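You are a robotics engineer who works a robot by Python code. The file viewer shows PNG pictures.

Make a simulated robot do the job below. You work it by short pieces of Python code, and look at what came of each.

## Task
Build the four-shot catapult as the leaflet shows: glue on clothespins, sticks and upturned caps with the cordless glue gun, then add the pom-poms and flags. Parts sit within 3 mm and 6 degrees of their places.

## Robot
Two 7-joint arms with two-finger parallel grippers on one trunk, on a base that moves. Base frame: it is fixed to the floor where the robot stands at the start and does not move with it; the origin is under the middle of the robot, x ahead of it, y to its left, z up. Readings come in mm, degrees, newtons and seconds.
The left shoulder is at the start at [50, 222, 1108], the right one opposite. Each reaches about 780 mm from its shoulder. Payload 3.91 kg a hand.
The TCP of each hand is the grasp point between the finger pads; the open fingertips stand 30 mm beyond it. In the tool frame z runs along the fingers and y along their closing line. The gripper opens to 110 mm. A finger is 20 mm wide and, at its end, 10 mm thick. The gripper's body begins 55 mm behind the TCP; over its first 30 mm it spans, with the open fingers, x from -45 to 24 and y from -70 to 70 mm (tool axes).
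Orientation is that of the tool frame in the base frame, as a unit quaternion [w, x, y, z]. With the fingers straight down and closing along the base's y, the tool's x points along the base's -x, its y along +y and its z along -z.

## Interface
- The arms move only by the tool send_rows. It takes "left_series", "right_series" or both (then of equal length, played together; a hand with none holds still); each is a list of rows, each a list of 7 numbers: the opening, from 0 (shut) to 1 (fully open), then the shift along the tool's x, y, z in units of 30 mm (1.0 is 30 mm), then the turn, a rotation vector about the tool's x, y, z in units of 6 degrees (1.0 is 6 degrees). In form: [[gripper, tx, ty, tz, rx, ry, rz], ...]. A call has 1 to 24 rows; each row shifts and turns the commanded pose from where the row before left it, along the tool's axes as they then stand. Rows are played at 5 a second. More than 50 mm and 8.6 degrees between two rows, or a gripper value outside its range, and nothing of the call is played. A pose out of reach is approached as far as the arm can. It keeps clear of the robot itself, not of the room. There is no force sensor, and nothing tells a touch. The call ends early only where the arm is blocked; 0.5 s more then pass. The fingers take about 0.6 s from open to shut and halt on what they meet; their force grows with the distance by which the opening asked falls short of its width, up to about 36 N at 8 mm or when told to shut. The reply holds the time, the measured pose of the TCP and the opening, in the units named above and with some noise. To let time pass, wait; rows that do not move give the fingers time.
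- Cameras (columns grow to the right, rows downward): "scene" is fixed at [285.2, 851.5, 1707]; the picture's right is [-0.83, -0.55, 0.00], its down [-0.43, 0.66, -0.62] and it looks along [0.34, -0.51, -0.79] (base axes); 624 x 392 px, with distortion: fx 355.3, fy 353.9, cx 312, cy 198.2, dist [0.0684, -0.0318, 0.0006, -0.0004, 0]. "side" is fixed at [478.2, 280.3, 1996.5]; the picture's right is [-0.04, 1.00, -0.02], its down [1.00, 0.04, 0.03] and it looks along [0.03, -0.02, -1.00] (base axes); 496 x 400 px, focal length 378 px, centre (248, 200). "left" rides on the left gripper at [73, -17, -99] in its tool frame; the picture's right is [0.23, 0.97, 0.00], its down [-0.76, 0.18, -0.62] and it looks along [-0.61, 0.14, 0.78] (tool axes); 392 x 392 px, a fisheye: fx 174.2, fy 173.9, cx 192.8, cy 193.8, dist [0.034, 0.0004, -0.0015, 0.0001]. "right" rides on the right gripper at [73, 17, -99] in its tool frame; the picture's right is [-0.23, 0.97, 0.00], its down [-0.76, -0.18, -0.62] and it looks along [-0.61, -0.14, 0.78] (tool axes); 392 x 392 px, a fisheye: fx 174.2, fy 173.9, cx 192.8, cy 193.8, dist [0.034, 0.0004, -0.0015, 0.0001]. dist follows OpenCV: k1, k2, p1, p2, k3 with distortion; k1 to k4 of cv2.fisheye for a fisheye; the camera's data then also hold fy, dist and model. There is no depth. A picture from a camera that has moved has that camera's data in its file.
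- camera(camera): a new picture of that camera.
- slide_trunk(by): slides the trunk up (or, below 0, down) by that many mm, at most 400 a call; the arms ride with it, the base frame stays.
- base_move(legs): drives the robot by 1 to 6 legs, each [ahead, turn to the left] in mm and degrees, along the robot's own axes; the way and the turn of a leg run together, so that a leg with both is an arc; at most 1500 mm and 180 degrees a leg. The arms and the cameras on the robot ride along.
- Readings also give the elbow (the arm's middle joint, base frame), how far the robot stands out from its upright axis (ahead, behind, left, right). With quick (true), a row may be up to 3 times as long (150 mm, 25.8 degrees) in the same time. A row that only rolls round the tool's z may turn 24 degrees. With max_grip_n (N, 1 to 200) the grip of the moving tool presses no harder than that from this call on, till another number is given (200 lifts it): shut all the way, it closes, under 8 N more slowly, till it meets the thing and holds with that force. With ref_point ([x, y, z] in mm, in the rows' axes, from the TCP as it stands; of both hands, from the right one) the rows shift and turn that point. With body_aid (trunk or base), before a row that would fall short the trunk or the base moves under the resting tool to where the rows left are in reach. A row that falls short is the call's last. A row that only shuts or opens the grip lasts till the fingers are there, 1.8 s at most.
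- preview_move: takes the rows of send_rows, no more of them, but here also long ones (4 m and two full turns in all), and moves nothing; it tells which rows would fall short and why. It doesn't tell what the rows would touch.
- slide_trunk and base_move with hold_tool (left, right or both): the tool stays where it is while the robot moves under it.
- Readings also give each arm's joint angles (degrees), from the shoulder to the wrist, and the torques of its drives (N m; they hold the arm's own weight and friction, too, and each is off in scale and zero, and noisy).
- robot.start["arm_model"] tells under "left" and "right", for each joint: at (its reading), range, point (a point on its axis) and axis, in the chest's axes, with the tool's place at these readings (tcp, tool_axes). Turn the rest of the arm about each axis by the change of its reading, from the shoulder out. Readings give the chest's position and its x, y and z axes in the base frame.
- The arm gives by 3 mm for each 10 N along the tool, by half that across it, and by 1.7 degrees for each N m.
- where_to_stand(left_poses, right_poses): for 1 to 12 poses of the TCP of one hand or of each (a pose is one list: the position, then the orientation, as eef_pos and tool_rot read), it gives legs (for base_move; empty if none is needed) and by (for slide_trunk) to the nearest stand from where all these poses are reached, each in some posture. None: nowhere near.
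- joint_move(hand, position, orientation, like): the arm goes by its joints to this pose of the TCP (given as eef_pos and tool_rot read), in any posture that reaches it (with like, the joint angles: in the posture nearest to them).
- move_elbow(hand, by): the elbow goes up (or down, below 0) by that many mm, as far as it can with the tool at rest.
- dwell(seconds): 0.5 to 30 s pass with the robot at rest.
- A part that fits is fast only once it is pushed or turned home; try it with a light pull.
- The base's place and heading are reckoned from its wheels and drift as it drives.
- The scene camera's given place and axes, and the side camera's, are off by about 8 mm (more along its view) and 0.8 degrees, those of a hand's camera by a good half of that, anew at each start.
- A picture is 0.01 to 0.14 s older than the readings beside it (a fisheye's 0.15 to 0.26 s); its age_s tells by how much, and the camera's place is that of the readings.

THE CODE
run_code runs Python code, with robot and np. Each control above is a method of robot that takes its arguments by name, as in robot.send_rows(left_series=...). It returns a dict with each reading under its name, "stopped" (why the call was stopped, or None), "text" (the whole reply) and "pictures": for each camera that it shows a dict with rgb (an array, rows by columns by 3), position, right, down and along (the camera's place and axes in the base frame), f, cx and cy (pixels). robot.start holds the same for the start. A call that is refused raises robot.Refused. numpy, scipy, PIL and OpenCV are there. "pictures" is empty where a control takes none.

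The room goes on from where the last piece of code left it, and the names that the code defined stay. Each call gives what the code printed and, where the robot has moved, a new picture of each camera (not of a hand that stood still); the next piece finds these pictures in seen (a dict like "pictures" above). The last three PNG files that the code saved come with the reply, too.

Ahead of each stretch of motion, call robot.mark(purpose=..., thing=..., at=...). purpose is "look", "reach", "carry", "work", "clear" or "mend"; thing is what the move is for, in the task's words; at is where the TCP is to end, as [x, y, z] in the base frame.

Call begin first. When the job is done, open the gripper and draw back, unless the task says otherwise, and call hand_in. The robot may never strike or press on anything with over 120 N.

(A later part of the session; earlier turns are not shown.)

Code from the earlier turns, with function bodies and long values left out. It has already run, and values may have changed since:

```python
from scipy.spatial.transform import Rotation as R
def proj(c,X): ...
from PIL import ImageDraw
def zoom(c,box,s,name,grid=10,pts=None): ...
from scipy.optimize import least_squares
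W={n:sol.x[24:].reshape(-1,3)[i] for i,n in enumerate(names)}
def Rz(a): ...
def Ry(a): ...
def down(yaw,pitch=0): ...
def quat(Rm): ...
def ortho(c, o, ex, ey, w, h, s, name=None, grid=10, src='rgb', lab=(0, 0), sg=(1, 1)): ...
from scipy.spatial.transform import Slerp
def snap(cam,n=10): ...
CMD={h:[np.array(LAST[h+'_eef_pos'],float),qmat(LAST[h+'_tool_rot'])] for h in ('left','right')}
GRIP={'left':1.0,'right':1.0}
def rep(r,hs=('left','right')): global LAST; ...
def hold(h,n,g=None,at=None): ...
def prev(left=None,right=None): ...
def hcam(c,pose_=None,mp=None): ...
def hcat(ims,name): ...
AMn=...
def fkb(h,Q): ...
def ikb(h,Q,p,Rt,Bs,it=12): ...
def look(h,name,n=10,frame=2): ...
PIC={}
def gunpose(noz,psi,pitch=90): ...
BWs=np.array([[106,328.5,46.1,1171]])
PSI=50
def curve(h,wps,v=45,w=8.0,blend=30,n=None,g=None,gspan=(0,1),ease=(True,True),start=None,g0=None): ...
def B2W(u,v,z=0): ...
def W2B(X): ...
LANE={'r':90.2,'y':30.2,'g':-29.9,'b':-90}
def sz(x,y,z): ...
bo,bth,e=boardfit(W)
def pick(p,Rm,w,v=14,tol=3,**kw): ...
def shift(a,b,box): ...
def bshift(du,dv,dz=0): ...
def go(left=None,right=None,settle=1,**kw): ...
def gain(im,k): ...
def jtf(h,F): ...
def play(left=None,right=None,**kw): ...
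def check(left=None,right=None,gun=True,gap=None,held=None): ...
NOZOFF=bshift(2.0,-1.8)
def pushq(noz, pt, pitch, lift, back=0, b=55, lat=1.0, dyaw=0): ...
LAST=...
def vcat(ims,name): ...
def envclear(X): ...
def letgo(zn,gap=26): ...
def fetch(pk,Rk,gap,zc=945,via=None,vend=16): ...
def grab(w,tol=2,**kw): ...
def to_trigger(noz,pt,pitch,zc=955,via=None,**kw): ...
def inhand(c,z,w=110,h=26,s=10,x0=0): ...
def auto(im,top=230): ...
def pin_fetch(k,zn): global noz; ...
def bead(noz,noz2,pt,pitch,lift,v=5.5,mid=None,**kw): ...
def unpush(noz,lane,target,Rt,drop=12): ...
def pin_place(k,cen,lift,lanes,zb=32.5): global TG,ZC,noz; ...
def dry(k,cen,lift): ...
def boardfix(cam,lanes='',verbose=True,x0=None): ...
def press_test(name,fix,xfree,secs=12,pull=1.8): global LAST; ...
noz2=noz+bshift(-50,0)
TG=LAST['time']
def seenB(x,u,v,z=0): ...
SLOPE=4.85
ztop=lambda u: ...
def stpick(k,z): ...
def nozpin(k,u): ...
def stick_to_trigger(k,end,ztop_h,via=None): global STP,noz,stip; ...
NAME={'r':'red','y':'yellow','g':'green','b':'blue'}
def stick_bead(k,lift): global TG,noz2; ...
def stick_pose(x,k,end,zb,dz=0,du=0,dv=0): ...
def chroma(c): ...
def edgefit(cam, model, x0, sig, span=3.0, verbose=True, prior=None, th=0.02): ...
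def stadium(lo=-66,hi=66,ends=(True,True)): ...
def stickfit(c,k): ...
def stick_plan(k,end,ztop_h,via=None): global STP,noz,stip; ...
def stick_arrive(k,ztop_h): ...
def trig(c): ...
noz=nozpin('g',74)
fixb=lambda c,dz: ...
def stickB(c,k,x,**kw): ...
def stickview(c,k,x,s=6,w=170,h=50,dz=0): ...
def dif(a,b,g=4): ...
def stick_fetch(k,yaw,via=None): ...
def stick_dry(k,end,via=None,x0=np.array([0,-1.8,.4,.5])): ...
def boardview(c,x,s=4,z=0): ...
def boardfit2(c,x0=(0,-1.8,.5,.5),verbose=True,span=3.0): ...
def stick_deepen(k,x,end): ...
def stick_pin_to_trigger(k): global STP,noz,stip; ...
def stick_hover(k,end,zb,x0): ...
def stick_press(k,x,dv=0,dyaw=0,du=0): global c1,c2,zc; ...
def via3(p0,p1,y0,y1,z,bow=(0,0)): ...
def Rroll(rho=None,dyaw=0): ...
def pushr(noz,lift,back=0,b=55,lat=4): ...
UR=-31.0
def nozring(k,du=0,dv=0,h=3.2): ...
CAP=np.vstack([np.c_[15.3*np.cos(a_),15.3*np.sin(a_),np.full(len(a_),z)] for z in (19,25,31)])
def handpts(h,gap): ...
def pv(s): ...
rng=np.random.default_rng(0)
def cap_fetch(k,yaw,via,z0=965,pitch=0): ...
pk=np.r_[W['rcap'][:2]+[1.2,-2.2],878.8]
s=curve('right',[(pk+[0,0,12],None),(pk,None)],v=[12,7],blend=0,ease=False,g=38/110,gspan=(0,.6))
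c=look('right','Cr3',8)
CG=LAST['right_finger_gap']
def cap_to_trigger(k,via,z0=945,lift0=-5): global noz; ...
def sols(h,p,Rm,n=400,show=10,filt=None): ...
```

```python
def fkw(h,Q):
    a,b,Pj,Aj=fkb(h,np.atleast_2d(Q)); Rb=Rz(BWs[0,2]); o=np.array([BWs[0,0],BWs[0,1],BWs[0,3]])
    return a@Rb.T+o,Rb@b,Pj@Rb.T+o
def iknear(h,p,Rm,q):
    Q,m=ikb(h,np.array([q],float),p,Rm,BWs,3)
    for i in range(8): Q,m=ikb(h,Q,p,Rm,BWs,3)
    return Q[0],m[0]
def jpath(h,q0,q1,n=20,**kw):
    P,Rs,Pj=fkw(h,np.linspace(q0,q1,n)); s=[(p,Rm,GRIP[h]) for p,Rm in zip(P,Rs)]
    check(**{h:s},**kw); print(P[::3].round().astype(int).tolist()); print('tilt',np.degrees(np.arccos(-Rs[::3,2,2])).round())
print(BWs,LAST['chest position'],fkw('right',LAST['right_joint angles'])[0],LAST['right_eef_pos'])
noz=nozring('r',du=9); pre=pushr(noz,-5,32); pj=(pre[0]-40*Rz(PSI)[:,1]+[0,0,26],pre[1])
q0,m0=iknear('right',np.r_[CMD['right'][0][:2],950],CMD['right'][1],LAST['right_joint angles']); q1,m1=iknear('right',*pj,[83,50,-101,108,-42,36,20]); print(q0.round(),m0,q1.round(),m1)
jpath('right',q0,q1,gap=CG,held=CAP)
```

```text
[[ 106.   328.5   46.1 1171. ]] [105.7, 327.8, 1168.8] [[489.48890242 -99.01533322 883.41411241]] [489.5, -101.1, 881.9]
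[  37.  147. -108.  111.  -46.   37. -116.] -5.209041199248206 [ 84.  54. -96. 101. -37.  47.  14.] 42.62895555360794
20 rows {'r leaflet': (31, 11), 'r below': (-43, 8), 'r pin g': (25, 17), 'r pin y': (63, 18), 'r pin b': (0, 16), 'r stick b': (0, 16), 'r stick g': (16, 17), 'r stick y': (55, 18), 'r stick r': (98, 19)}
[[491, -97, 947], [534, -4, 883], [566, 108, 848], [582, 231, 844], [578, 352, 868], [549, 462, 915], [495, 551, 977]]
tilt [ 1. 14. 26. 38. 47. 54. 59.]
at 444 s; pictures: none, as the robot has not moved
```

```python
def iknat(h,p,Rm,B,q,q1=None):
    Rb=Rz(B[2]); o=np.array([B[0],B[1],B[3]]); q=np.array(q,float); q1=q[0] if q1 is None else q1
    def f(y):
        a,b,_,_=fkb(h,np.r_[q1,y][None]); return np.r_[Rb@a[0]+o-p,200*R.from_matrix(Rb@b[0]@Rm.T).as_rotvec()]
    r=least_squares(f,q[1:]); return np.r_[q1,r.x].round().astype(int),round(float(np.linalg.norm(r.fun)),1)
print(LAST['stands out'],LAST['robot x, y, heading'],LAST['trunk travel left (down, up)'])
T={'rcap up':(np.r_[W['rcap'][:2],950],down(-86)),'bcap':(np.r_[W['bcap'][:2],881],down(-86)),'bcap up':(np.r_[W['bcap'][:2],950],down(-86)),'gcap up':(np.r_[W['gcap'][:2],950],down(-86)),'ycap':(np.r_[W['ycap'][:2],881],down(-130)),
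 'rpom':(np.r_[W['rpom'][:2],940],down(-176)),'bpom':(np.r_[W['bpom'][:2],940],down(-176)),'pink':(np.r_[W['hole_pk'][:2],990],down(-176)),'purple':(np.r_[W['hole_pu'][:2],990],down(-176)),
 'ring r':(B2W(UR,90,56),down(-181,SLOPE)),'ring b':(B2W(UR,-90,56),down(-181,SLOPE)),'roll r':pushr(nozring('r'),9),'roll b':pushr(nozring('b'),9),'hole L':(B2W(120,105,70),down(-181)),'hole R':(B2W(120,-105,70),down(-181))}
for hd in (46.1,36,31,26):
    print('heading',hd)
    for n,(p_,R_) in T.items(): print('   %-8s'%n,*iknat('right',p_,R_,[106,328.5,hd,1170],[97,100 if p_[1]<100 else 30,-110,100,-85 if 'roll' not in n else -40,78 if 'roll' not in n else 36,0]))
```

```text
[486.0, 293.0, 551.0, 629.0] [106.0, 327.9, 46.1] [-412.0, 70.0]
heading 46.1
   rcap up  [ 97 160 -94 112 -97  91 -96] 0.0
   bcap     [  97  156 -106   98  -98   78 -104] 0.0
   bcap up  [  97  157  -93  101  -96   91 -104] 0.0
   gcap up  [ 97 160 -95 121 -97  91 -87] 0.0
   ycap     [  97   91 -139   30  -52   70  -72] 0.0
   rpom     [ 97 141 -95  79 -95  88 -20] 0.0
   bpom     [ 97 145 -98 110 -97  89   7] 0.0
   pink     [ 97 149 -83  74 -99  98 -35] 0.0
   purple   [ 97 137 -84  63 -99  97 -33] 0.0
   ring r   [  97    6 -110   74  -73   72  110] 0.0
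   ring b   [  97   38 -108  121  -88   73  128] 0.0
   roll r   [  97   40 -119  102  -17   29    1] 0.0
   roll b   [  97   79 -122  130  -39   38    6] 0.0
   hole L   [  97    5 -118   45  -65   76   82] 0.0
   hole R   [  97   51 -105  106  -88   80  101] 0.0
heading 36
   rcap up  [ 97 145 -96 115 -96  90 -88] 0.0
   bcap     [  97  142 -108  102  -99   77  -96] 0.0
   bcap up  [ 97 144 -95 105 -96  90 -97] 0.0
   gcap up  [ 97 144 -97 123 -96  91 -79] 0.0
   ycap     [  97   71 -163   27  -26   68  -74] 0.0
   rpom     [ 97 128 -98  82 -94  87 -13] 0.0
   bpom     [  97  129 -100  111  -96   87   14] 0.0
   pink     [ 97 139 -86  81 -97  97 -27] 0.0
   purple   [ 97 126 -88  69 -97  96 -25] 0.0
   ring r   [  97  -10 -113   59  -66   73  100] 0.0
   ring b   [  97   25 -107  111  -85   72  121] 0.0
   roll r   [  97   24 -120   92   -8   35   -5] 0.0
   roll b   [  97   61 -121  122  -31   38    1] 0.0
   hole L   [  97  -24 -180   19    3   75   61] 8.5
   hole R   [  97   35 -106   95  -85   78   96] 0.0
heading 31
   rcap up  [ 97 137 -97 115 -96  90 -84] 0.0
   bcap     [  97  135 -110  103  -98   77  -93] 0.0
   bcap up  [ 97 137 -97 106 -95  90 -93] 0.0
   gcap up  [ 97 136 -98 124 -96  90 -75] 0.0
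   ycap     [  97   61 -180   27   -7   66  -77] 3.7
   rpom     [ 97 121 -99  83 -93  86 -10] 0.0
   bpom     [  97  121 -101  110  -95   86   17] 0.0
   pink     [ 97 132 -88  83 -96  97 -23] 0.0
   purple   [ 97 119 -89  71 -96  95 -22] 0.0
   ring r   [  97  -19 -115   50  -61   73   94] 0.0
   ring b   [  97   18 -107  107  -83   72  118] 0.0
   roll r   [  97   16 -120   86   -5   38   -7] 0.0
   roll b   [  97   53 -120  118  -27   39   -1] 0.0
   hole L   [  97  -29 -180   19    3   73   60] 22.3
   hole R   [  97   27 -106   89  -83   77   93] 0.0
heading 26
   rcap up  [ 97 129 -99 115 -95  89 -81] 0.0
   bcap     [  97  127 -111  104  -98   76  -90] 0.0
   bcap up  [ 97 129 -98 106 -95  89 -90] 0.0
   gcap up  [  97  127 -100  123  -96   89  -72] 0.0
   ycap     [  97   54 -180   28   -6   64  -75] 9.8
   rpom     [  97  113 -101   83  -92   85   -8] 0.0
   bpom     [  97  112 -102  109  -94   85   19] 0.0
   pink     [ 97 126 -89  84 -95  96 -20] 0.0
   purple   [ 97 112 -91  71 -94  95 -20] 0.0
   ring r   [  97  -28 -121   39  -53   75   87] 0.0
   ring b   [  97   12 -106  102  -82   72  114] 0.0
   roll r   [  97    9 -121   80   -2   42   -9] 0.0
   roll b   [  97   45 -120  113  -24   41   -4] 0.0
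   hole L   [  97  -34 -180   18    4   71   59] 35.9
   hole R   [  97   19 -106   83  -82   77   89] 0.0
at 444 s; pictures: none, as the robot has not moved
```

```python
B0=[106,328.5,46.1,1170]
q0,e=iknat('right',np.r_[CMD['right'][0][:2],935],CMD['right'][1],B0,LAST['right_joint angles'],q1=32); print(q0,e)
for tgt,yaw in (((610,0,990),-95),((620,80,1000),-100),((600,160,1000),-105),((590,240,1020),-110)):
    q1,e=iknat('right',np.array(tgt,float),down(yaw),B0,[97,120,-100,100,-95,85,-60]); print(tgt,q1,e)
    jpath('right',q0.astype(float),q1.astype(float),n=19,gap=CG,held=CAP)
```

```text
[  32  144 -110  111  -38   32 -121] 0.0
(610, 0, 990) [ 97 133 -90 109 -93  97 -64] 0.0
19 rows {'r below': (41, 5)}
[[490, -96, 935], [505, -52, 922], [521, -20, 920], [541, -1, 927], [564, 9, 940], [587, 9, 961], [609, 3, 989]]
tilt [ 1.  9. 13. 14. 11.  6.  1.]
(620, 80, 1000) [ 97 125 -89 116 -91  98 -43] 0.0
19 rows {'r below': (31, 6)}
[[490, -96, 935], [503, -37, 916], [518, 10, 912], [537, 43, 919], [562, 64, 936], [590, 75, 963], [618, 78, 1001]]
tilt [ 1. 11. 17. 18. 15.  9.  0.]
(600, 160, 1000) [ 97 117 -90 125 -89  97 -20] 0.0
19 rows {'r below': (21, 6)}
[[490, -96, 935], [498, -20, 908], [508, 42, 903], [522, 89, 911], [543, 121, 929], [570, 143, 959], [601, 156, 1002]]
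tilt [ 1. 13. 21. 23. 20. 12.  0.]
(590, 240, 1020) [ 97 102 -87 128 -85  98   2] 0.0
19 rows {'r below': (11, 6)}
[[490, -96, 935], [500, -3, 900], [508, 78, 894], [519, 139, 907], [537, 185, 932], [562, 218, 969], [589, 243, 1022]]
tilt [ 1. 16. 25. 28. 24. 14.  1.]
at 444 s; pictures: none, as the robot has not moved
```

```python
def jmove(h,p,Rm,like):
    r=robot.joint_move(hand=h,position=[float(a) for a in p],orientation=[float(a) for a in quat(Rm)],like=[float(a) for a in like])
    CMD[h]=[np.array(p,float),np.array(Rm)]; rep(r,[h]); print(r['text'][:160].split('\n')[0]); return r
s=curve('right',[(np.r_[CMD['right'][0][:2]+[6,0],936],None)],v=20,ease=(True,False)); t_=pv(s)['text']; print(t_)
robot.mark(purpose='carry',thing='red cap, by way of the glue gun trigger',at=[float(a) for a in pushr(nozring('r',9),-5)[0]])
if t_[:5]=='every':
    go(right=s,settle=0)
    jmove('right',(612,0,990),down(-95),[97,133,-90,109,-93,97,-64])
```

```text
every row is in reach
t=445.1
 right p=[ 495.2 -101.6  939.6] err=[-1.2 -2.1  3.6] rot=[-0.2  0.2 -0.3] gap=29.2 q=[  38  146 -108  110  -48   37 -113]
  tq [-7.6 10.4  3.3 -1.8]
t=447.7
 right p=[611.9   0.4 989.6] err=[-0.1  0.4 -0.4] rot=[-0.1 -0.1 -0.1] gap=29.2 q=[ 92 133 -89 108 -90  93 -64]
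time: 447.7
at 448 s; pictures: scene, right, side
```

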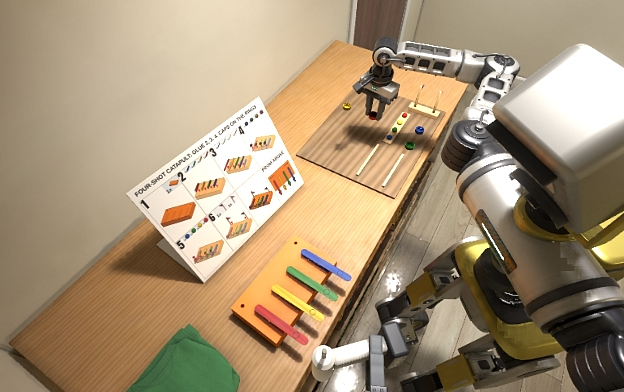

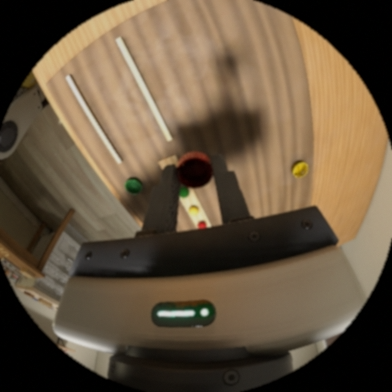

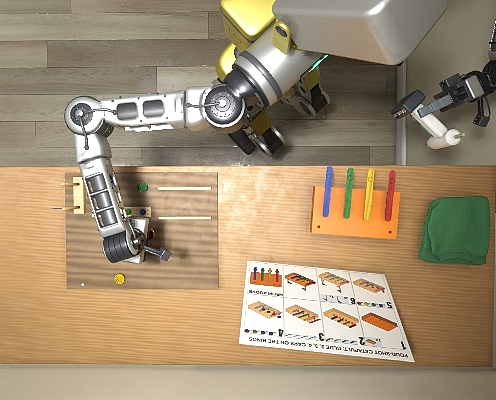

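```python
def cap_to_trigger(k,via,lift0=-5,first=None):
    global noz
    noz=nozring(k,du=9); pre=pushr(noz,lift0,32)
    wp=(first or [])+via+[(pre[0]-45*Rz(PSI)[:,1]+[0,0,24],pre[1]),pre,pushr(noz,lift0)]
    sr=curve('right',wp,v=[22]*len(first or [])+[46]*(1+len(via))+[24,12],w=8.3,blend=22)
    sl=curve('left',[gunpose(noz+[-40,25,65],PSI),gunpose(noz+[0,0,32],PSI),gunpose(noz,PSI)],v=[30,24,12])
    sl=hold('left',max(0,len(sr)-len(sl)-3))+sl
    check(sl,sr,gap=CG,held=CAP); prev(sl,sr)
    robot.mark(purpose='carry',thing=NAME[k]+' cap, by way of the glue gun trigger',at=[float(a) for a in sr[-1][0]])
    return sl,sr
sl,sr=cap_to_trigger('r',[((590,260,1010),Slerp([0,1],R.from_matrix([down(-95),Rroll()]))(.4).as_matrix())])
q=np.array(LAST['right_joint angles'])
for p_,R_,g_ in sr[::2]:
    q,e=iknat('right',p_,R_,B0,q,q1=92); print(p_.round(),q,fkw('right',q)[2][0,3].round())
```

```text
19 rows {'l below': (53, 18), 'l pin g': (92, 15), 'l pin r': (27, 18), 'l pin y': (56, 18), 'l stick b': (70, 18), 'l stick g': (48, 18), 'l stick y': (41, 18), 'l stick r': (0, 15), 'r below': (46, 18), 'r pin g': (26, 18), 'r pin r': (61, 18), 'r pin y': (39, 18), 'r pin b': (45, 18), 'r stick b': (36, 16), 'r stick g': (17, 18), 'r stick y': (14, 18), 'r stick r': (40, 18), 'hands': (16, 18, array([  7., -30.,  -1.]))}
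every row is in reach
[610.  22. 992.] [ 92 131 -88 110 -89  95 -59] [ 347.  -84. 1165.]
[602. 112. 999.] [ 92 120 -88 114 -80  98 -39] [ 403.  -70. 1167.]
[ 595.  202. 1006.] [ 92 108 -88 114 -70  96 -21] [ 459.  -43. 1169.]
[ 579.  290. 1009.] [ 92  96 -91 113 -62  90  -6] [ 508.   -4. 1170.]
[ 548.  375. 1005.] [ 92  84 -95 112 -54  78   4] [ 548.   43. 1171.]
[ 517.  460. 1001.] [  92   72 -100  109  -46   63   10] [ 577.   98. 1171.]
[486. 545. 998.] [  92   59 -106  103  -34   49   10] [ 595.  163. 1171.]
[454. 590. 981.] [  92   49 -111  101  -27   39    6] [ 599.  214. 1171.]
[432. 609. 965.] [  92   44 -114  101  -24   34    4] [ 598.  240. 1171.]
[420. 619. 956.] [  92   41 -115  100  -21   31    2] [ 596.  255. 1171.]
at 448 s; pictures: scene, side
```

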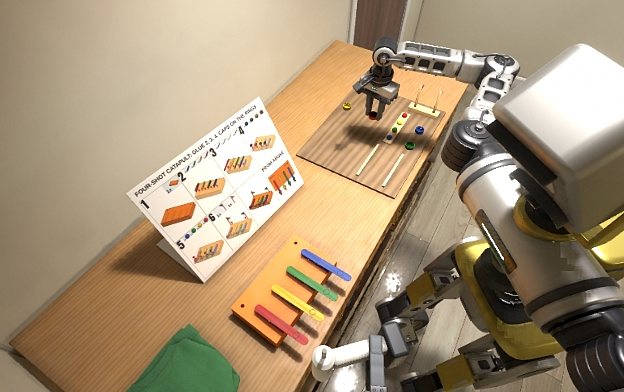

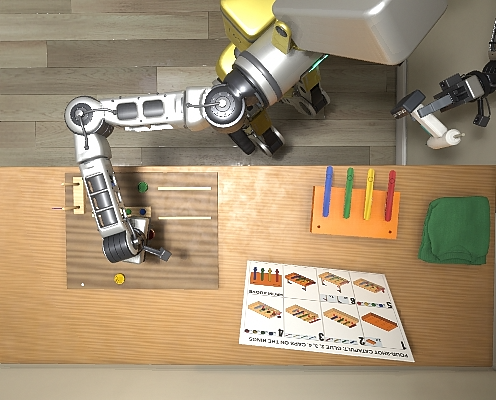

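```python
PIC['rings_scene']=snap('scene',24); PIC['rings_side']=snap('side',24)
go(left=sl,right=sr[:-3]+[(*pushr(noz,-5,28),0)],settle=2)
c=look('right','Tr0',8); cl=look('left','TLr0',8)
hcat([zoom(c,(60,0,330,250),2.4,None,pts=proj(hcam(c),[noz+NOZOFF,B2W(UR,90,23.8)])),zoom(cl,(60,60,220,220),3.7,None)],'a.png')
cs=snap('scene',8); uv=proj(cs,[B2W(UR,90,24)])[0]; x0,y0=int(uv[0]),int(uv[1]); zoom(cs,(x0-50,y0-70,x0+70,y0+40),7,'b.png')
```

```text
t=451.6
 left p=[ 363.4  629.3 1010.4] err=[-2.7  1.1 -1.9] rot=[-0.1 -0.2 -0.2] gap=31.6 q=[  87   40 -116   94   16   56  -35]
 right p=[437.5 604.7 970.3] err=[-1.5  1.6 -0.1] rot=[-0.1 -0.   0.1] gap=29.2 q=[ 78  48 -94 100 -44  42  18]
  tq [15.4  1.8  7.4  1.9]
at 452 s; pictures: scene, right, left, side, a.png, b.png
```

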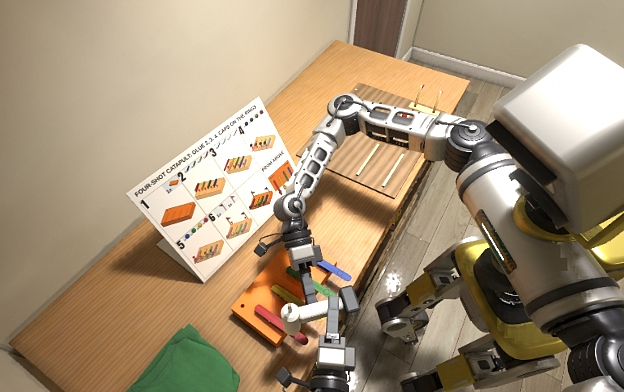

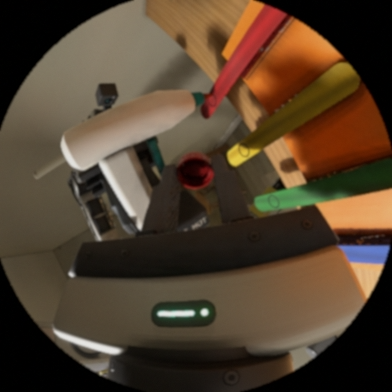

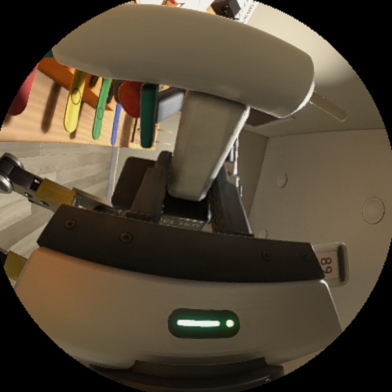

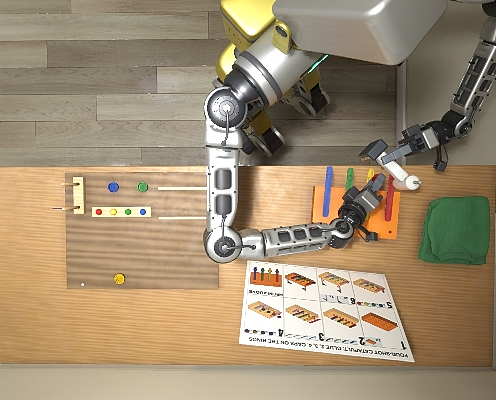

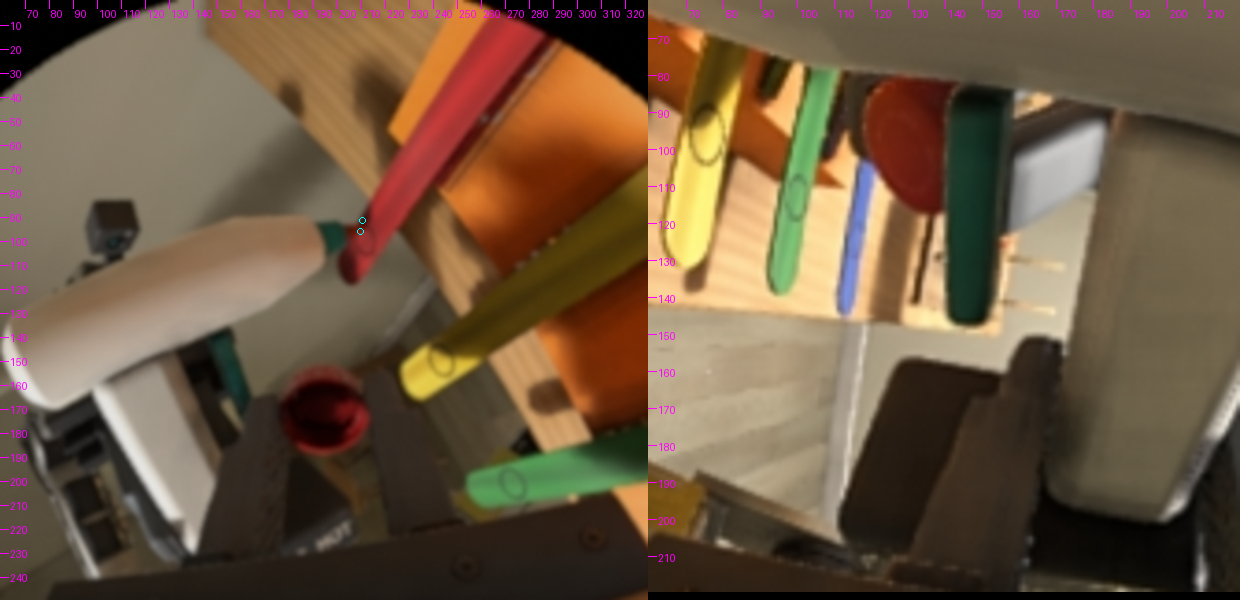

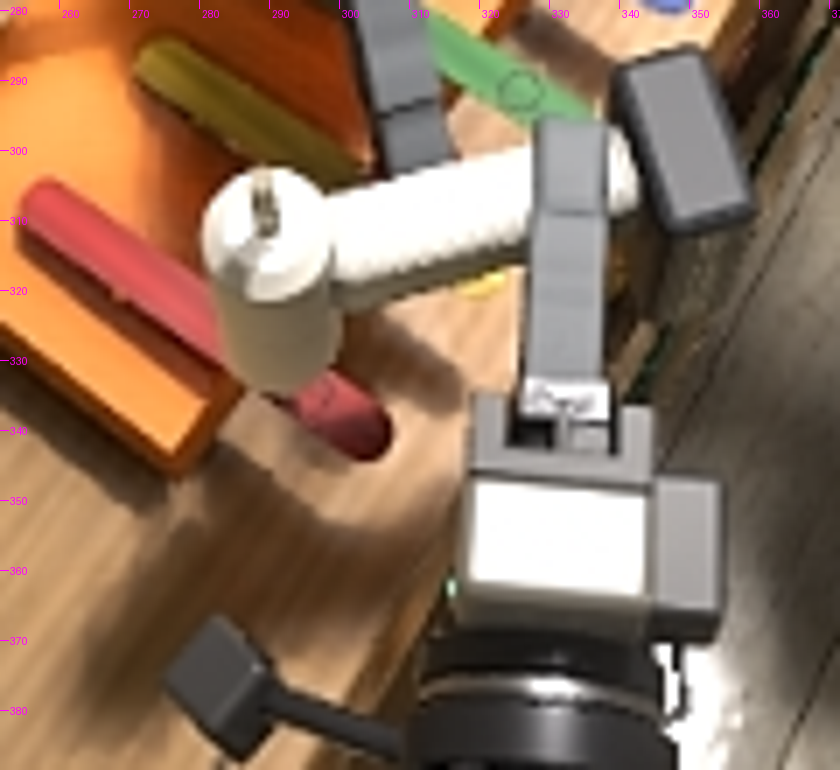

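```python
def stickpts(k,x=np.zeros(4),dz=0):
    Rs=Rz(bth+x[2])@Ry(SLOPE); o=seenB(x,88.3,LANE[k],ztop(88.3)+2+dz)-Rs@[75,0,0]
    a=np.arange(0,6.28,.5); return np.vstack([stadium()[0][::2],np.c_[-44.5+7*np.cos(a),7*np.sin(a),0*a]])@Rs.T+o
def overlay(c,box,s,P,name=None,cam=None):
    im=auto(zoom(c,box,s,None)); d=ImageDraw.Draw(im)
    for u,v in proj(cam or hcam(c),P): X=(u+.5-box[0])*s; Y=(v+.5-box[1])*s; d.ellipse([X-1,Y-1,X+1,Y+1],fill=(0,255,255))
    if name: im.save(name)
    return im
c=look('right','Tr0',16)
xx=np.array([-.4,-2.4,.6,.5])
P=np.vstack([stickpts(k,xx) for k in 'ryg']+[[seenB(xx,0,v) for v in range(-125,126,5)]])
overlay(c,(170,0,392,240),4,P,'a.png'); auto(zoom(c,(175,70,240,130),12,None)).save('b.png')
```

```text
at 452 s; pictures: a.png, b.png
```

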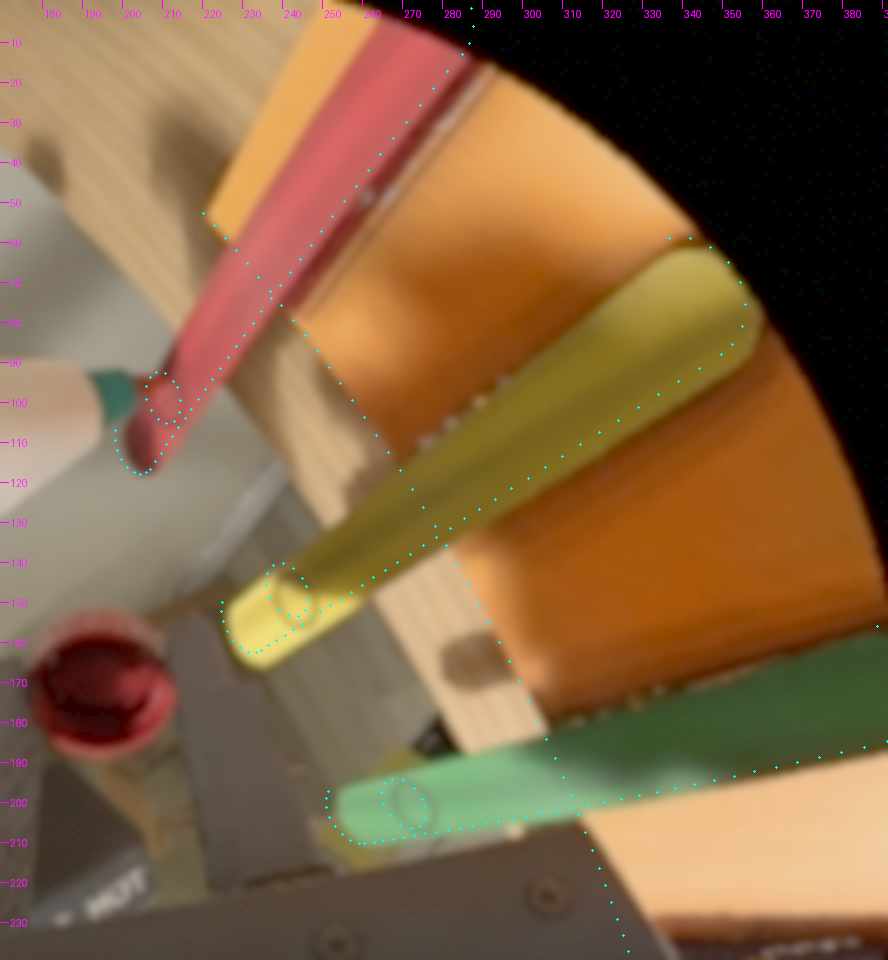

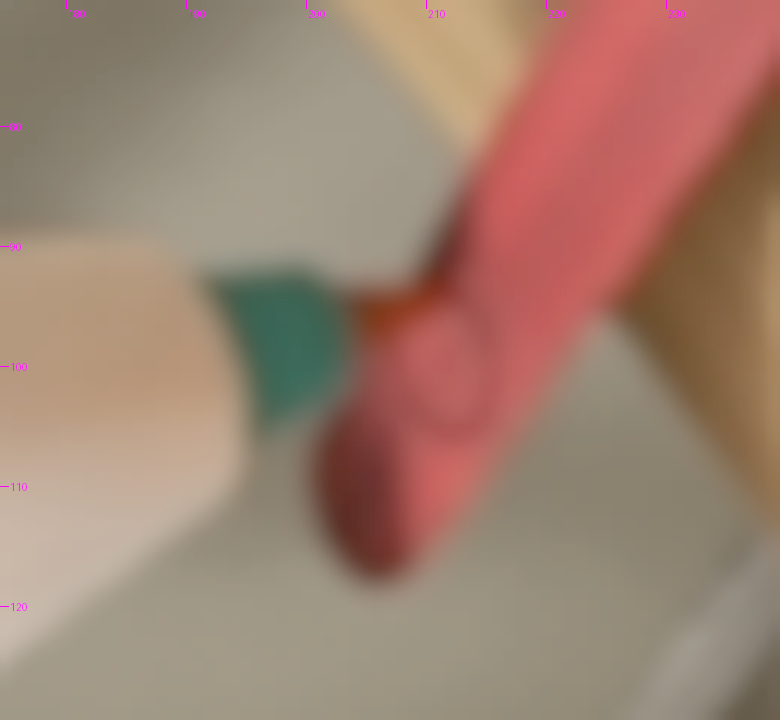

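```python
go(right=curve('right',[pushr(noz,-5)],v=11),settle=2)
c=look('right','Tr1',8); cl=look('left','TLr1',8); print(trig(cl))
hcat([auto(zoom(c,(110,80,250,220),4,None)),auto(zoom(cl,(100,70,200,170),5.6,None))],'a.png')
```

```text
t=452.9
 right p=[420.  617.9 955.4] err=[-0.5 -0.8 -1. ] rot=[-0.1 -0.   0.1] gap=29.2 q=[ 77  44 -95 100 -45  38  19]
  tq [16.2  2.   7.1  2.2]
144.79999999999998
at 453 s; pictures: scene, right, side, a.png
```

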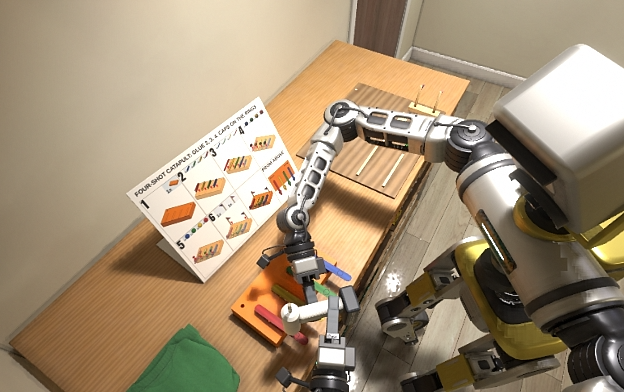

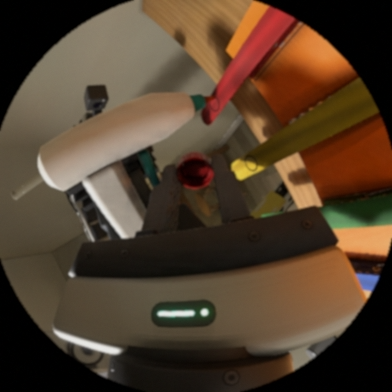

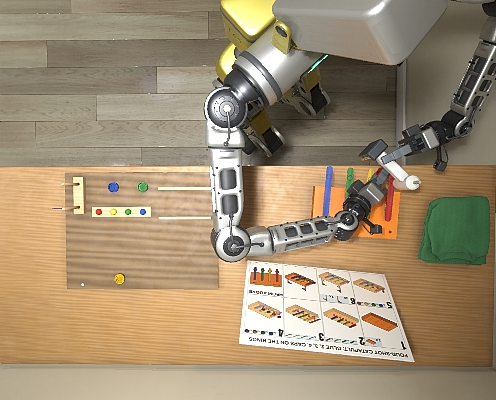

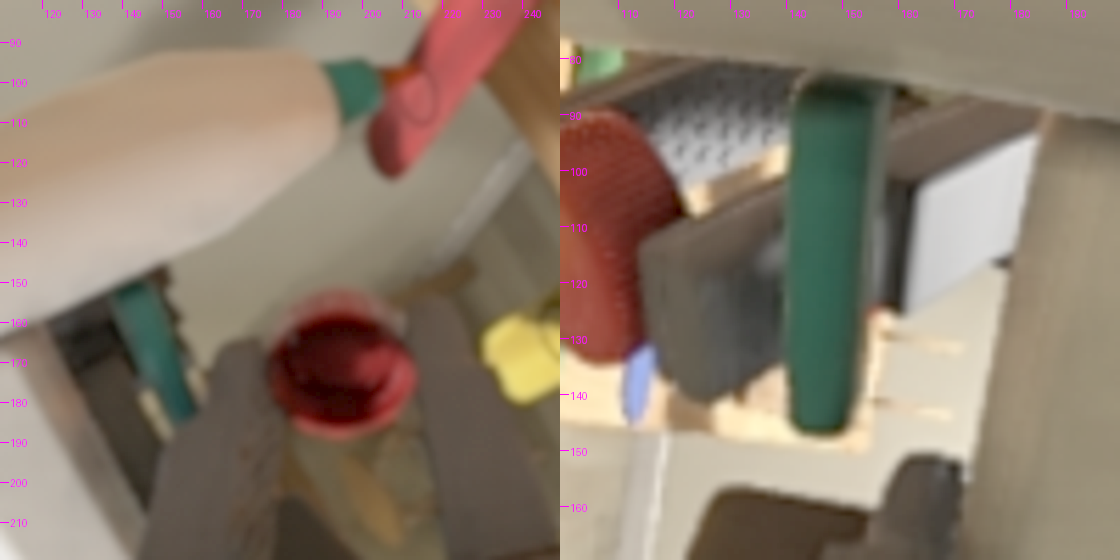

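```python
def trig(c):
    a=c['f32'][131:141,132:176]; m=((a[...,1]>1.35*a[...,0])&(a[...,1]>a[...,2])).mean(0)
    j=np.nonzero(m>.5)[0].max(); return 132+j+(m[j+1] if j+1<len(m) else 0)-(1-m[j])-6.3
print(trig(PIC['TLr1']),trig(PIC['SLr']))
OVAL=[(6,2.6),(-3.5,2.6),(-7.5,-1),(-3.5,-4.6),(6,-4.6)]
def cap_glue(k,lift,dv=0,h=3.2):
    global TG,noz2
    robot.mark(purpose='work',thing='glue gun: glue on the ring of the '+NAME[k]+' stick',at=[float(a) for a in pushr(noz,lift)[0]])
    go(right=curve('right',[pushr(noz,lift)],v=5))
    t=trig(look('left','tl',3)); print('trigger at',round(t,1))
    if t<156: raise RuntimeError('trigger not pressed far enough')
    way=[nozring(k,a,b+dv,h) for a,b in OVAL]; noz2=way[-1]
    go(left=curve('left',[gunpose(n_,PSI) for n_ in way],v=4.5,blend=0),right=curve('right',[pushr(n_,lift) for n_ in way],v=4.5,blend=0),settle=0); TG=LAST['time']
    print('trigger at',round(trig(look('left','tl',3)),1))
    c=look('right','G'+k,8); hcat([auto(zoom(c,(170,65,250,145),7,None)),auto(zoom(PIC['tl'],(100,70,200,170),5.6,None))],'a.png')
cap_glue('r',8.5)
```

```text
144.7 144.7
t=454.0
 right p=[420.8 618.2 967.3] err=[ 0.3 -0.5 -2.6] rot=[-0.3 -0.1  0.2] gap=29.2 q=[ 79  44 -95 101 -45  39  21]
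  tq [18.4  1.3  9.   2.4]
trigger at 156.7
t=456.1
 left p=[ 361.3  623.9 1011.2] err=[-1.8  0.3 -1.4] rot=[ 0.1 -0.5 -0.1] gap=31.6 q=[  86   41 -116   95   16   55  -35]
 right p=[417.6 613.5 969.5] err=[ 0.2 -0.6 -0.7] rot=[-0.4 -0.1  0.2] gap=29.2 q=[ 79  45 -95 102 -46  38  22]
  tq [17.9  1.   9.3  2.6]
trigger at 160.9
at 456 s; pictures: scene, right, left, side, a.png
```

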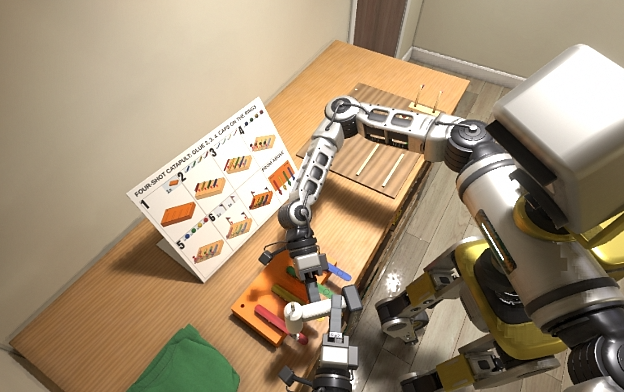

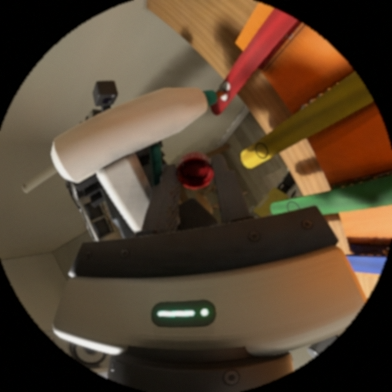

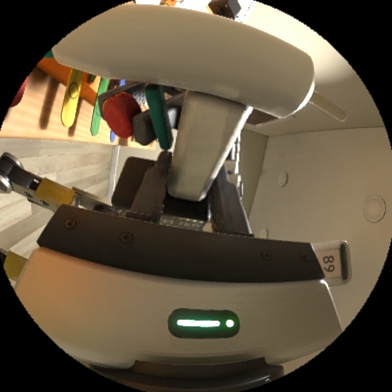

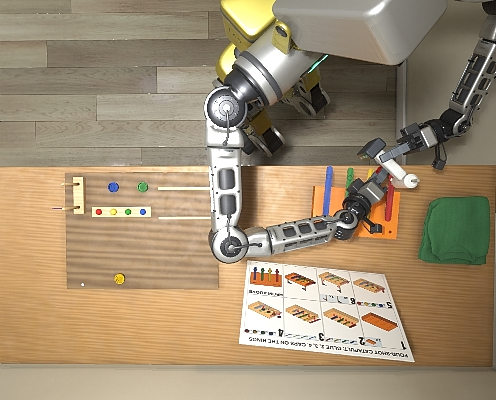

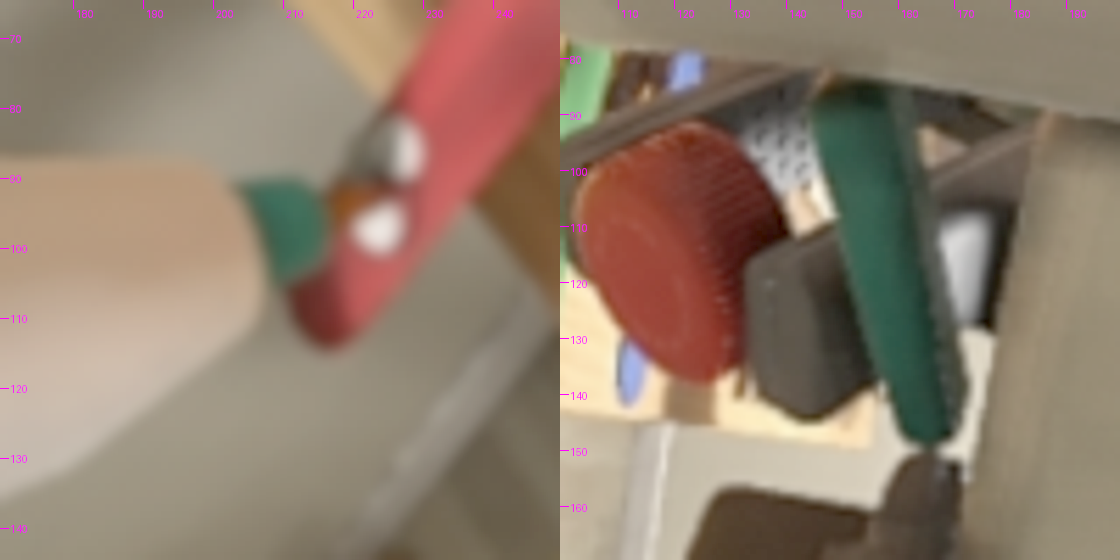

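```python
c=look('right','Gr',12)
def ringview(c,k,x,s=12,w=70,h=40,dz=0,cam=None):
    Rs=Rz(bth+x[2])@Ry(SLOPE); o=seenB(x,88.3,LANE[k],ztop(88.3)+2+dz)-Rs@[119.5,0,0]
    im=auto(ortho(cam or hcam(c),o-Rs[:,0]*w/2+Rs[:,1]*h/2,Rs[:,0],-Rs[:,1],w,h,s,None,grid=5,src='f32',lab=(-w/2,h/2),sg=(1,-1))); d=ImageDraw.Draw(im)
    a=np.arange(0,6.28,.4)
    for P in np.vstack([stadium()[0]+[44.5,0,0],np.c_[7*np.cos(a),7*np.sin(a),0*a]]): X=(P[0]+w/2)*s; Y=(h/2-P[1])*s; d.ellipse([X-1,Y-1,X+1,Y+1],fill=(255,255,0))
    return im
vcat([ringview(PIC['Tr1'],'r',xx),ringview(c,'r',xx)],'a.png')
cs=snap('scene',12); uv=proj(cs,[B2W(UR,90,24)])[0]; x0,y0=int(uv[0]),int(uv[1])
cd=snap('side',12); uv=proj(cd,[B2W(UR,90,24)])[0]; x1,y1=int(uv[0]),int(uv[1])
hcat([zoom(cs,(x0-25,y0-30,x0+25,y0+20),10,None),zoom(cd,(x1-25,y1-25,x1+25,y1+25),10,None)],'b.png')
```

```text
at 456 s; pictures: a.png, b.png
```

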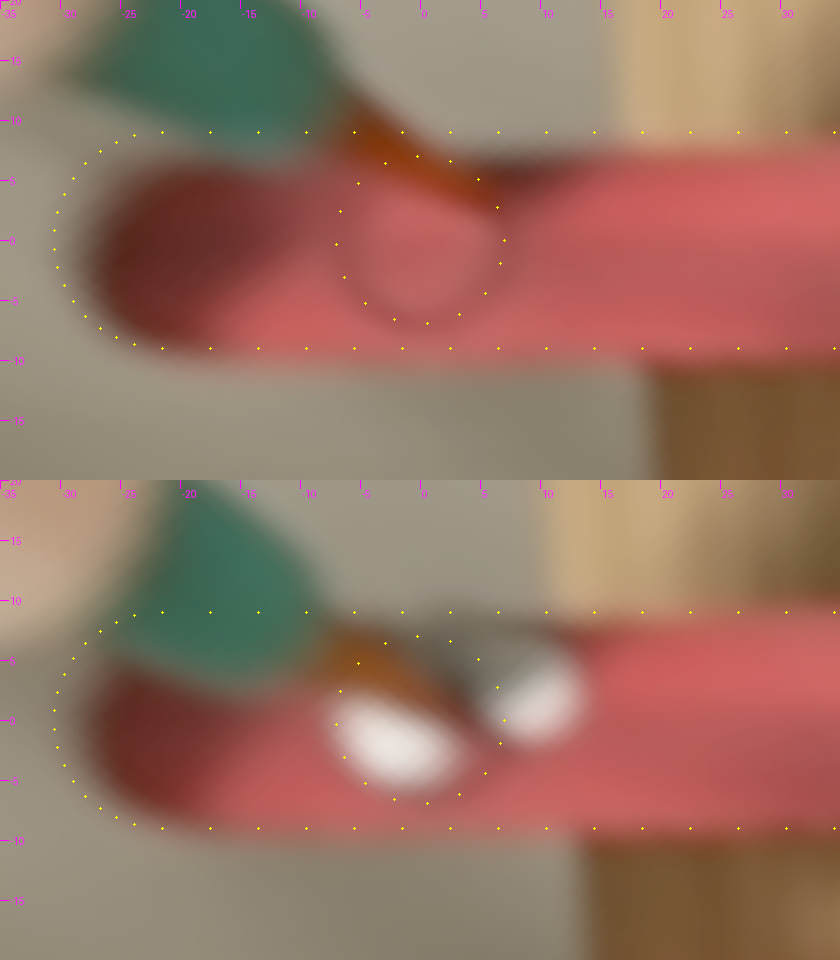

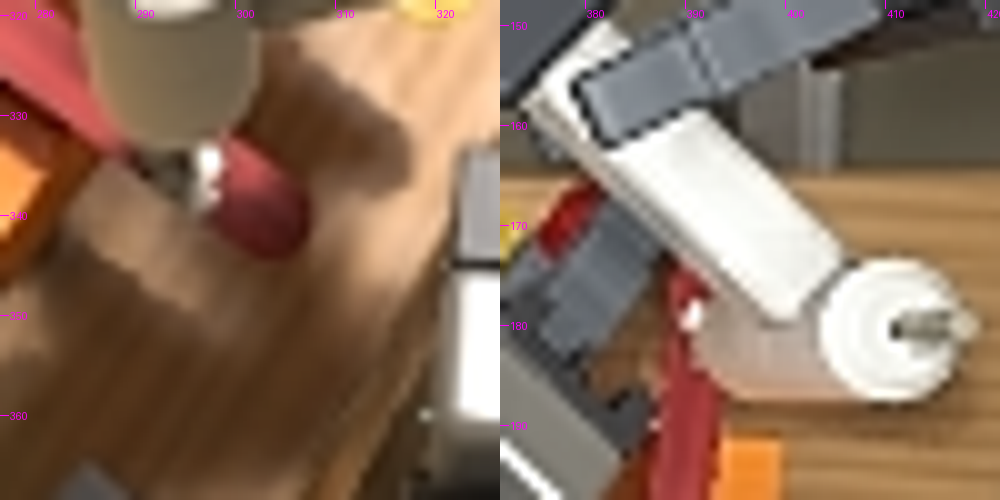

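```python
CY=-160; CZ=32.0
def cap_pose(x,k,dz=0,du=0,dv=0,cen=(0,.2)):
    Rm=Rz(bth+x[2])@Ry(SLOPE)@Rz(-bth-x[2])@down(CY); return seenB(x,UR+du,LANE[k]+dv,ztop(UR)+2+dz)-Rm@np.array([*cen,CZ]),Rm
parkc=lambda k:gunpose((305,max(645,B2W(0,LANE[k])[1]+50),990),PSI)
def cap_hover(k,x0,dz,**kw):
    hov,Rp_=cap_pose(x0,k,dz=dz,**kw); top=cap_pose(x0,k,dz=max(dz,30),**kw)[0]
    p,Rm=CMD['right']; lat=Rz(PSI)[:,1]
    sr=curve('right',[(p-3*lat+[0,0,-11],None),(p-22*lat+[0,0,-5],None)],v=[8,13],blend=4,ease=(True,False))
    sl=hold('left',1)+curve('left',[gunpose(noz2+[0,0,2],PSI),gunpose(noz2+[-12,12,26],PSI),gunpose(noz2+[-75,45,65],PSI),parkc(k)],v=[2,20,40,40],ease=(False,True))
    sr+=curve('right',[(top+[6,-16,14],Rp_),(top,None)]+([(hov,None)] if dz<30 else []),v=[22,14]+([11] if dz<30 else []),w=8.3,start=sr[-1],blend=12,ease=(False,True))
    for a,b in ((0,3),(3,6),(6,9),(9,40)): check(sl[min(a,len(sl)-1):b],sr[a:b],gap=CG,held=CAP)
    prev(sl,sr)
    robot.mark(purpose='carry',thing=NAME[k]+' cap',at=[float(a) for a in hov-[0,0,dz]])
    return sl,sr
XC=np.array([-.6,-2.8,.6,.4])
sl,sr=cap_hover('r',XC,42)
```

```text
3 rows {'l below': (53, 0), 'l pin g': (94, 0), 'l pin r': (29, 0), 'l pin y': (54, 0), 'l stick b': (69, 0), 'l stick g': (48, 0), 'l stick y': (37, 0), 'l stick r': (0, 0), 'r below': (50, 1), 'r pin g': (31, 1), 'r pin r': (67, 1), 'r pin y': (43, 2), 'r pin b': (41, 2), 'r stick b': (32, 2), 'r stick g': (22, 1), 'r stick y': (19, 1), 'r stick r': (47, 1), 'hands': (8, 0, array([  7., -30.,   2.]))}
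3 rows {'l below': (93, 0), 'l pin r': (61, 0), 'l pin y': (90, 0), 'l stick g': (84, 0), 'l stick y': (67, 0), 'l stick r': (29, 0), 'r below': (54, 0), 'r pin g': (35, 0), 'r pin r': (65, 2), 'r pin y': (41, 1), 'r pin b': (39, 0), 'r stick b': (31, 0), 'r stick g': (26, 0), 'r stick y': (23, 0), 'r stick r': (53, 2), 'hands': (37, 0, array([ 10., -26.,  30.]))}
3 rows {'r below': (71, 0), 'r pin g': (71, 0), 'r pin r': (61, 2), 'r pin y': (43, 0), 'r pin b': (85, 0), 'r stick b': (76, 0), 'r stick g': (54, 0), 'r stick y': (29, 0), 'r stick r': (49, 2), 'hands': (90, 2, array([-26., -72., -55.]))}
5 rows {'r below': (80, 0), 'r pin g': (86, 0), 'r pin r': (52, 4), 'r pin y': (53, 0), 'r stick g': (72, 0), 'r stick y': (42, 0), 'r stick r': (39, 4), 'hands': (49, 4, array([-26., -72., -55.]))}
every row is in reach
at 456 s; pictures: scene, side
```

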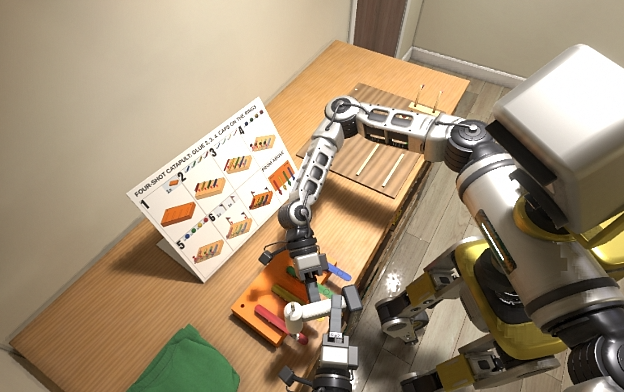

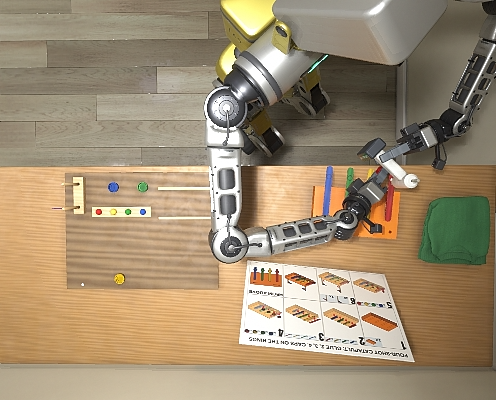

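```python
go(left=sl,right=sr,settle=2)
c=look('right','HCr',8); x=boardfit2(c,XC)
ringview(c,'r',x,s=7,w=150,h=50).save('a.png'); boardview(c,x,s=3).save('b.png')
```

```text
t=459.4
 left p=[ 240.5  677.7 1095.4] err=[-1.3  1.4 -3.1] rot=[-0.1 -0.2 -0.2] gap=31.6 q=[ 106   67 -124  110    9   67  -22]
 right p=[422.9 678.9 975.6] err=[-0.5  0.6 -0.1] rot=[ 0.1 -0.2  0.1] gap=29.2 q=[ 110    4 -121   75  -56   67   84]
  tq [19.3  2.8  5.5 -2. ]
board2: du -0.6 dv -3.4 dth 0.62 dz -0.8 n 65 holes [0, 0] med px 0.16
at 459 s; pictures: scene, right, left, side, a.png, b.png
```

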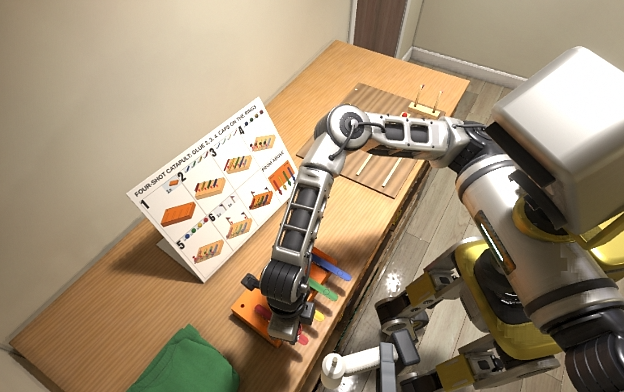

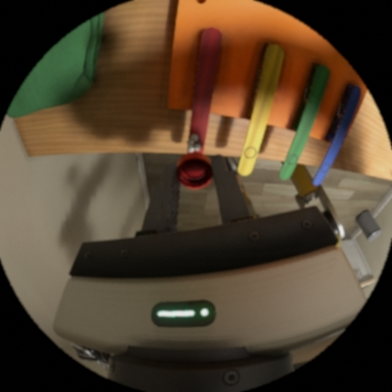

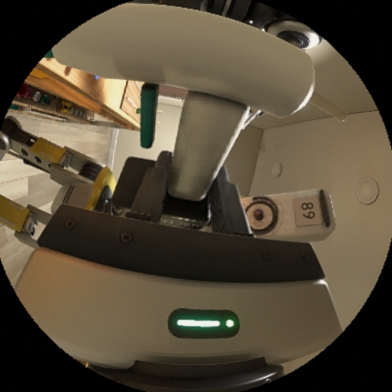

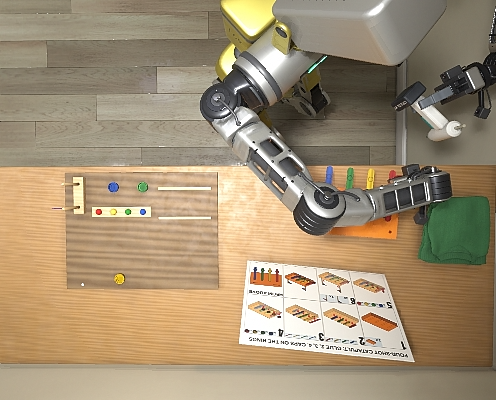

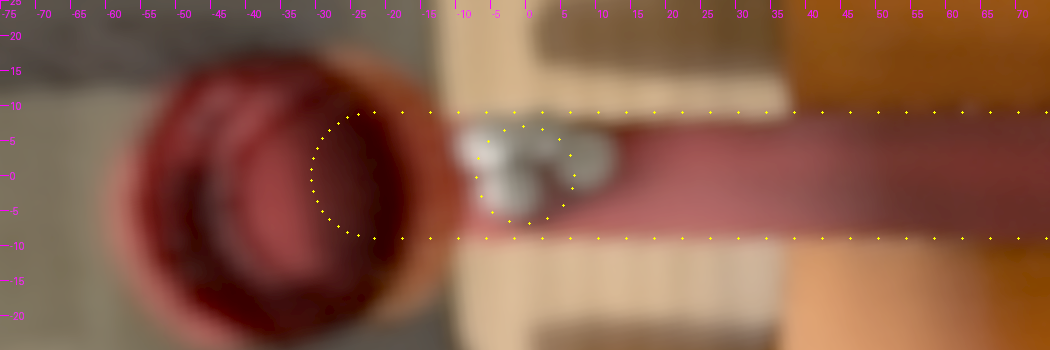

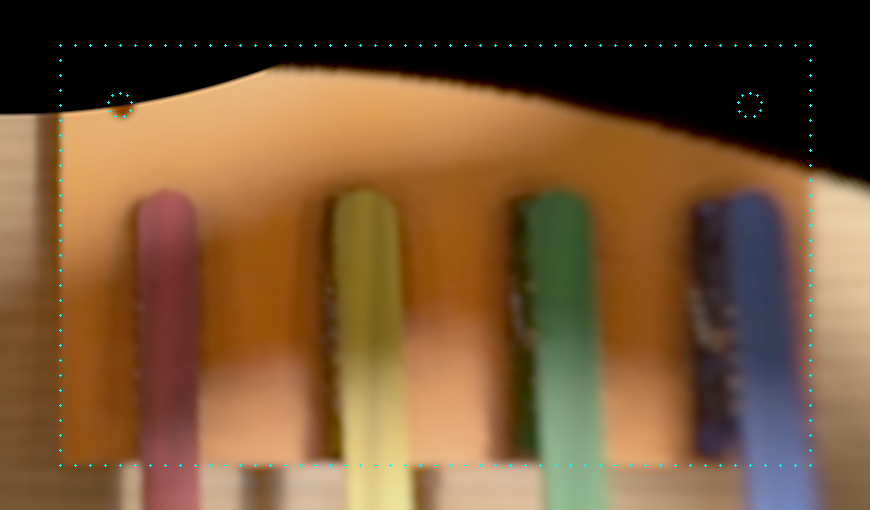

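```python
xa=x.copy(); xa[3]=0
hov,Rp=cap_pose(xa,'r',dz=3.5,dv=-.5)
go(right=curve('right',[(hov,Rp)],v=14,ease=(False,True)),settle=2)
c=look('right','HCr2',8); x=boardfit2(c,xa)
hcat([auto(inhand(c,20,50,50,6)),ringview(c,'r',x,s=6,w=130,h=50)],'a.png')
```

```text
t=460.7
 right p=[423.5 676.8 935.8] err=[ 0.1 -0.3 -1. ] rot=[ 0.2 -0.2 -0.1] gap=29.2 q=[ 106    3 -123   75  -59   63   85]
  tq [19.5  2.5  5.1 -1.8]
board2: du -6.6 dv -0.4 dth 0.40 dz -16.7 n 66 holes [0, 0] med px 0.15
at 461 s; pictures: scene, right, side, a.png
```

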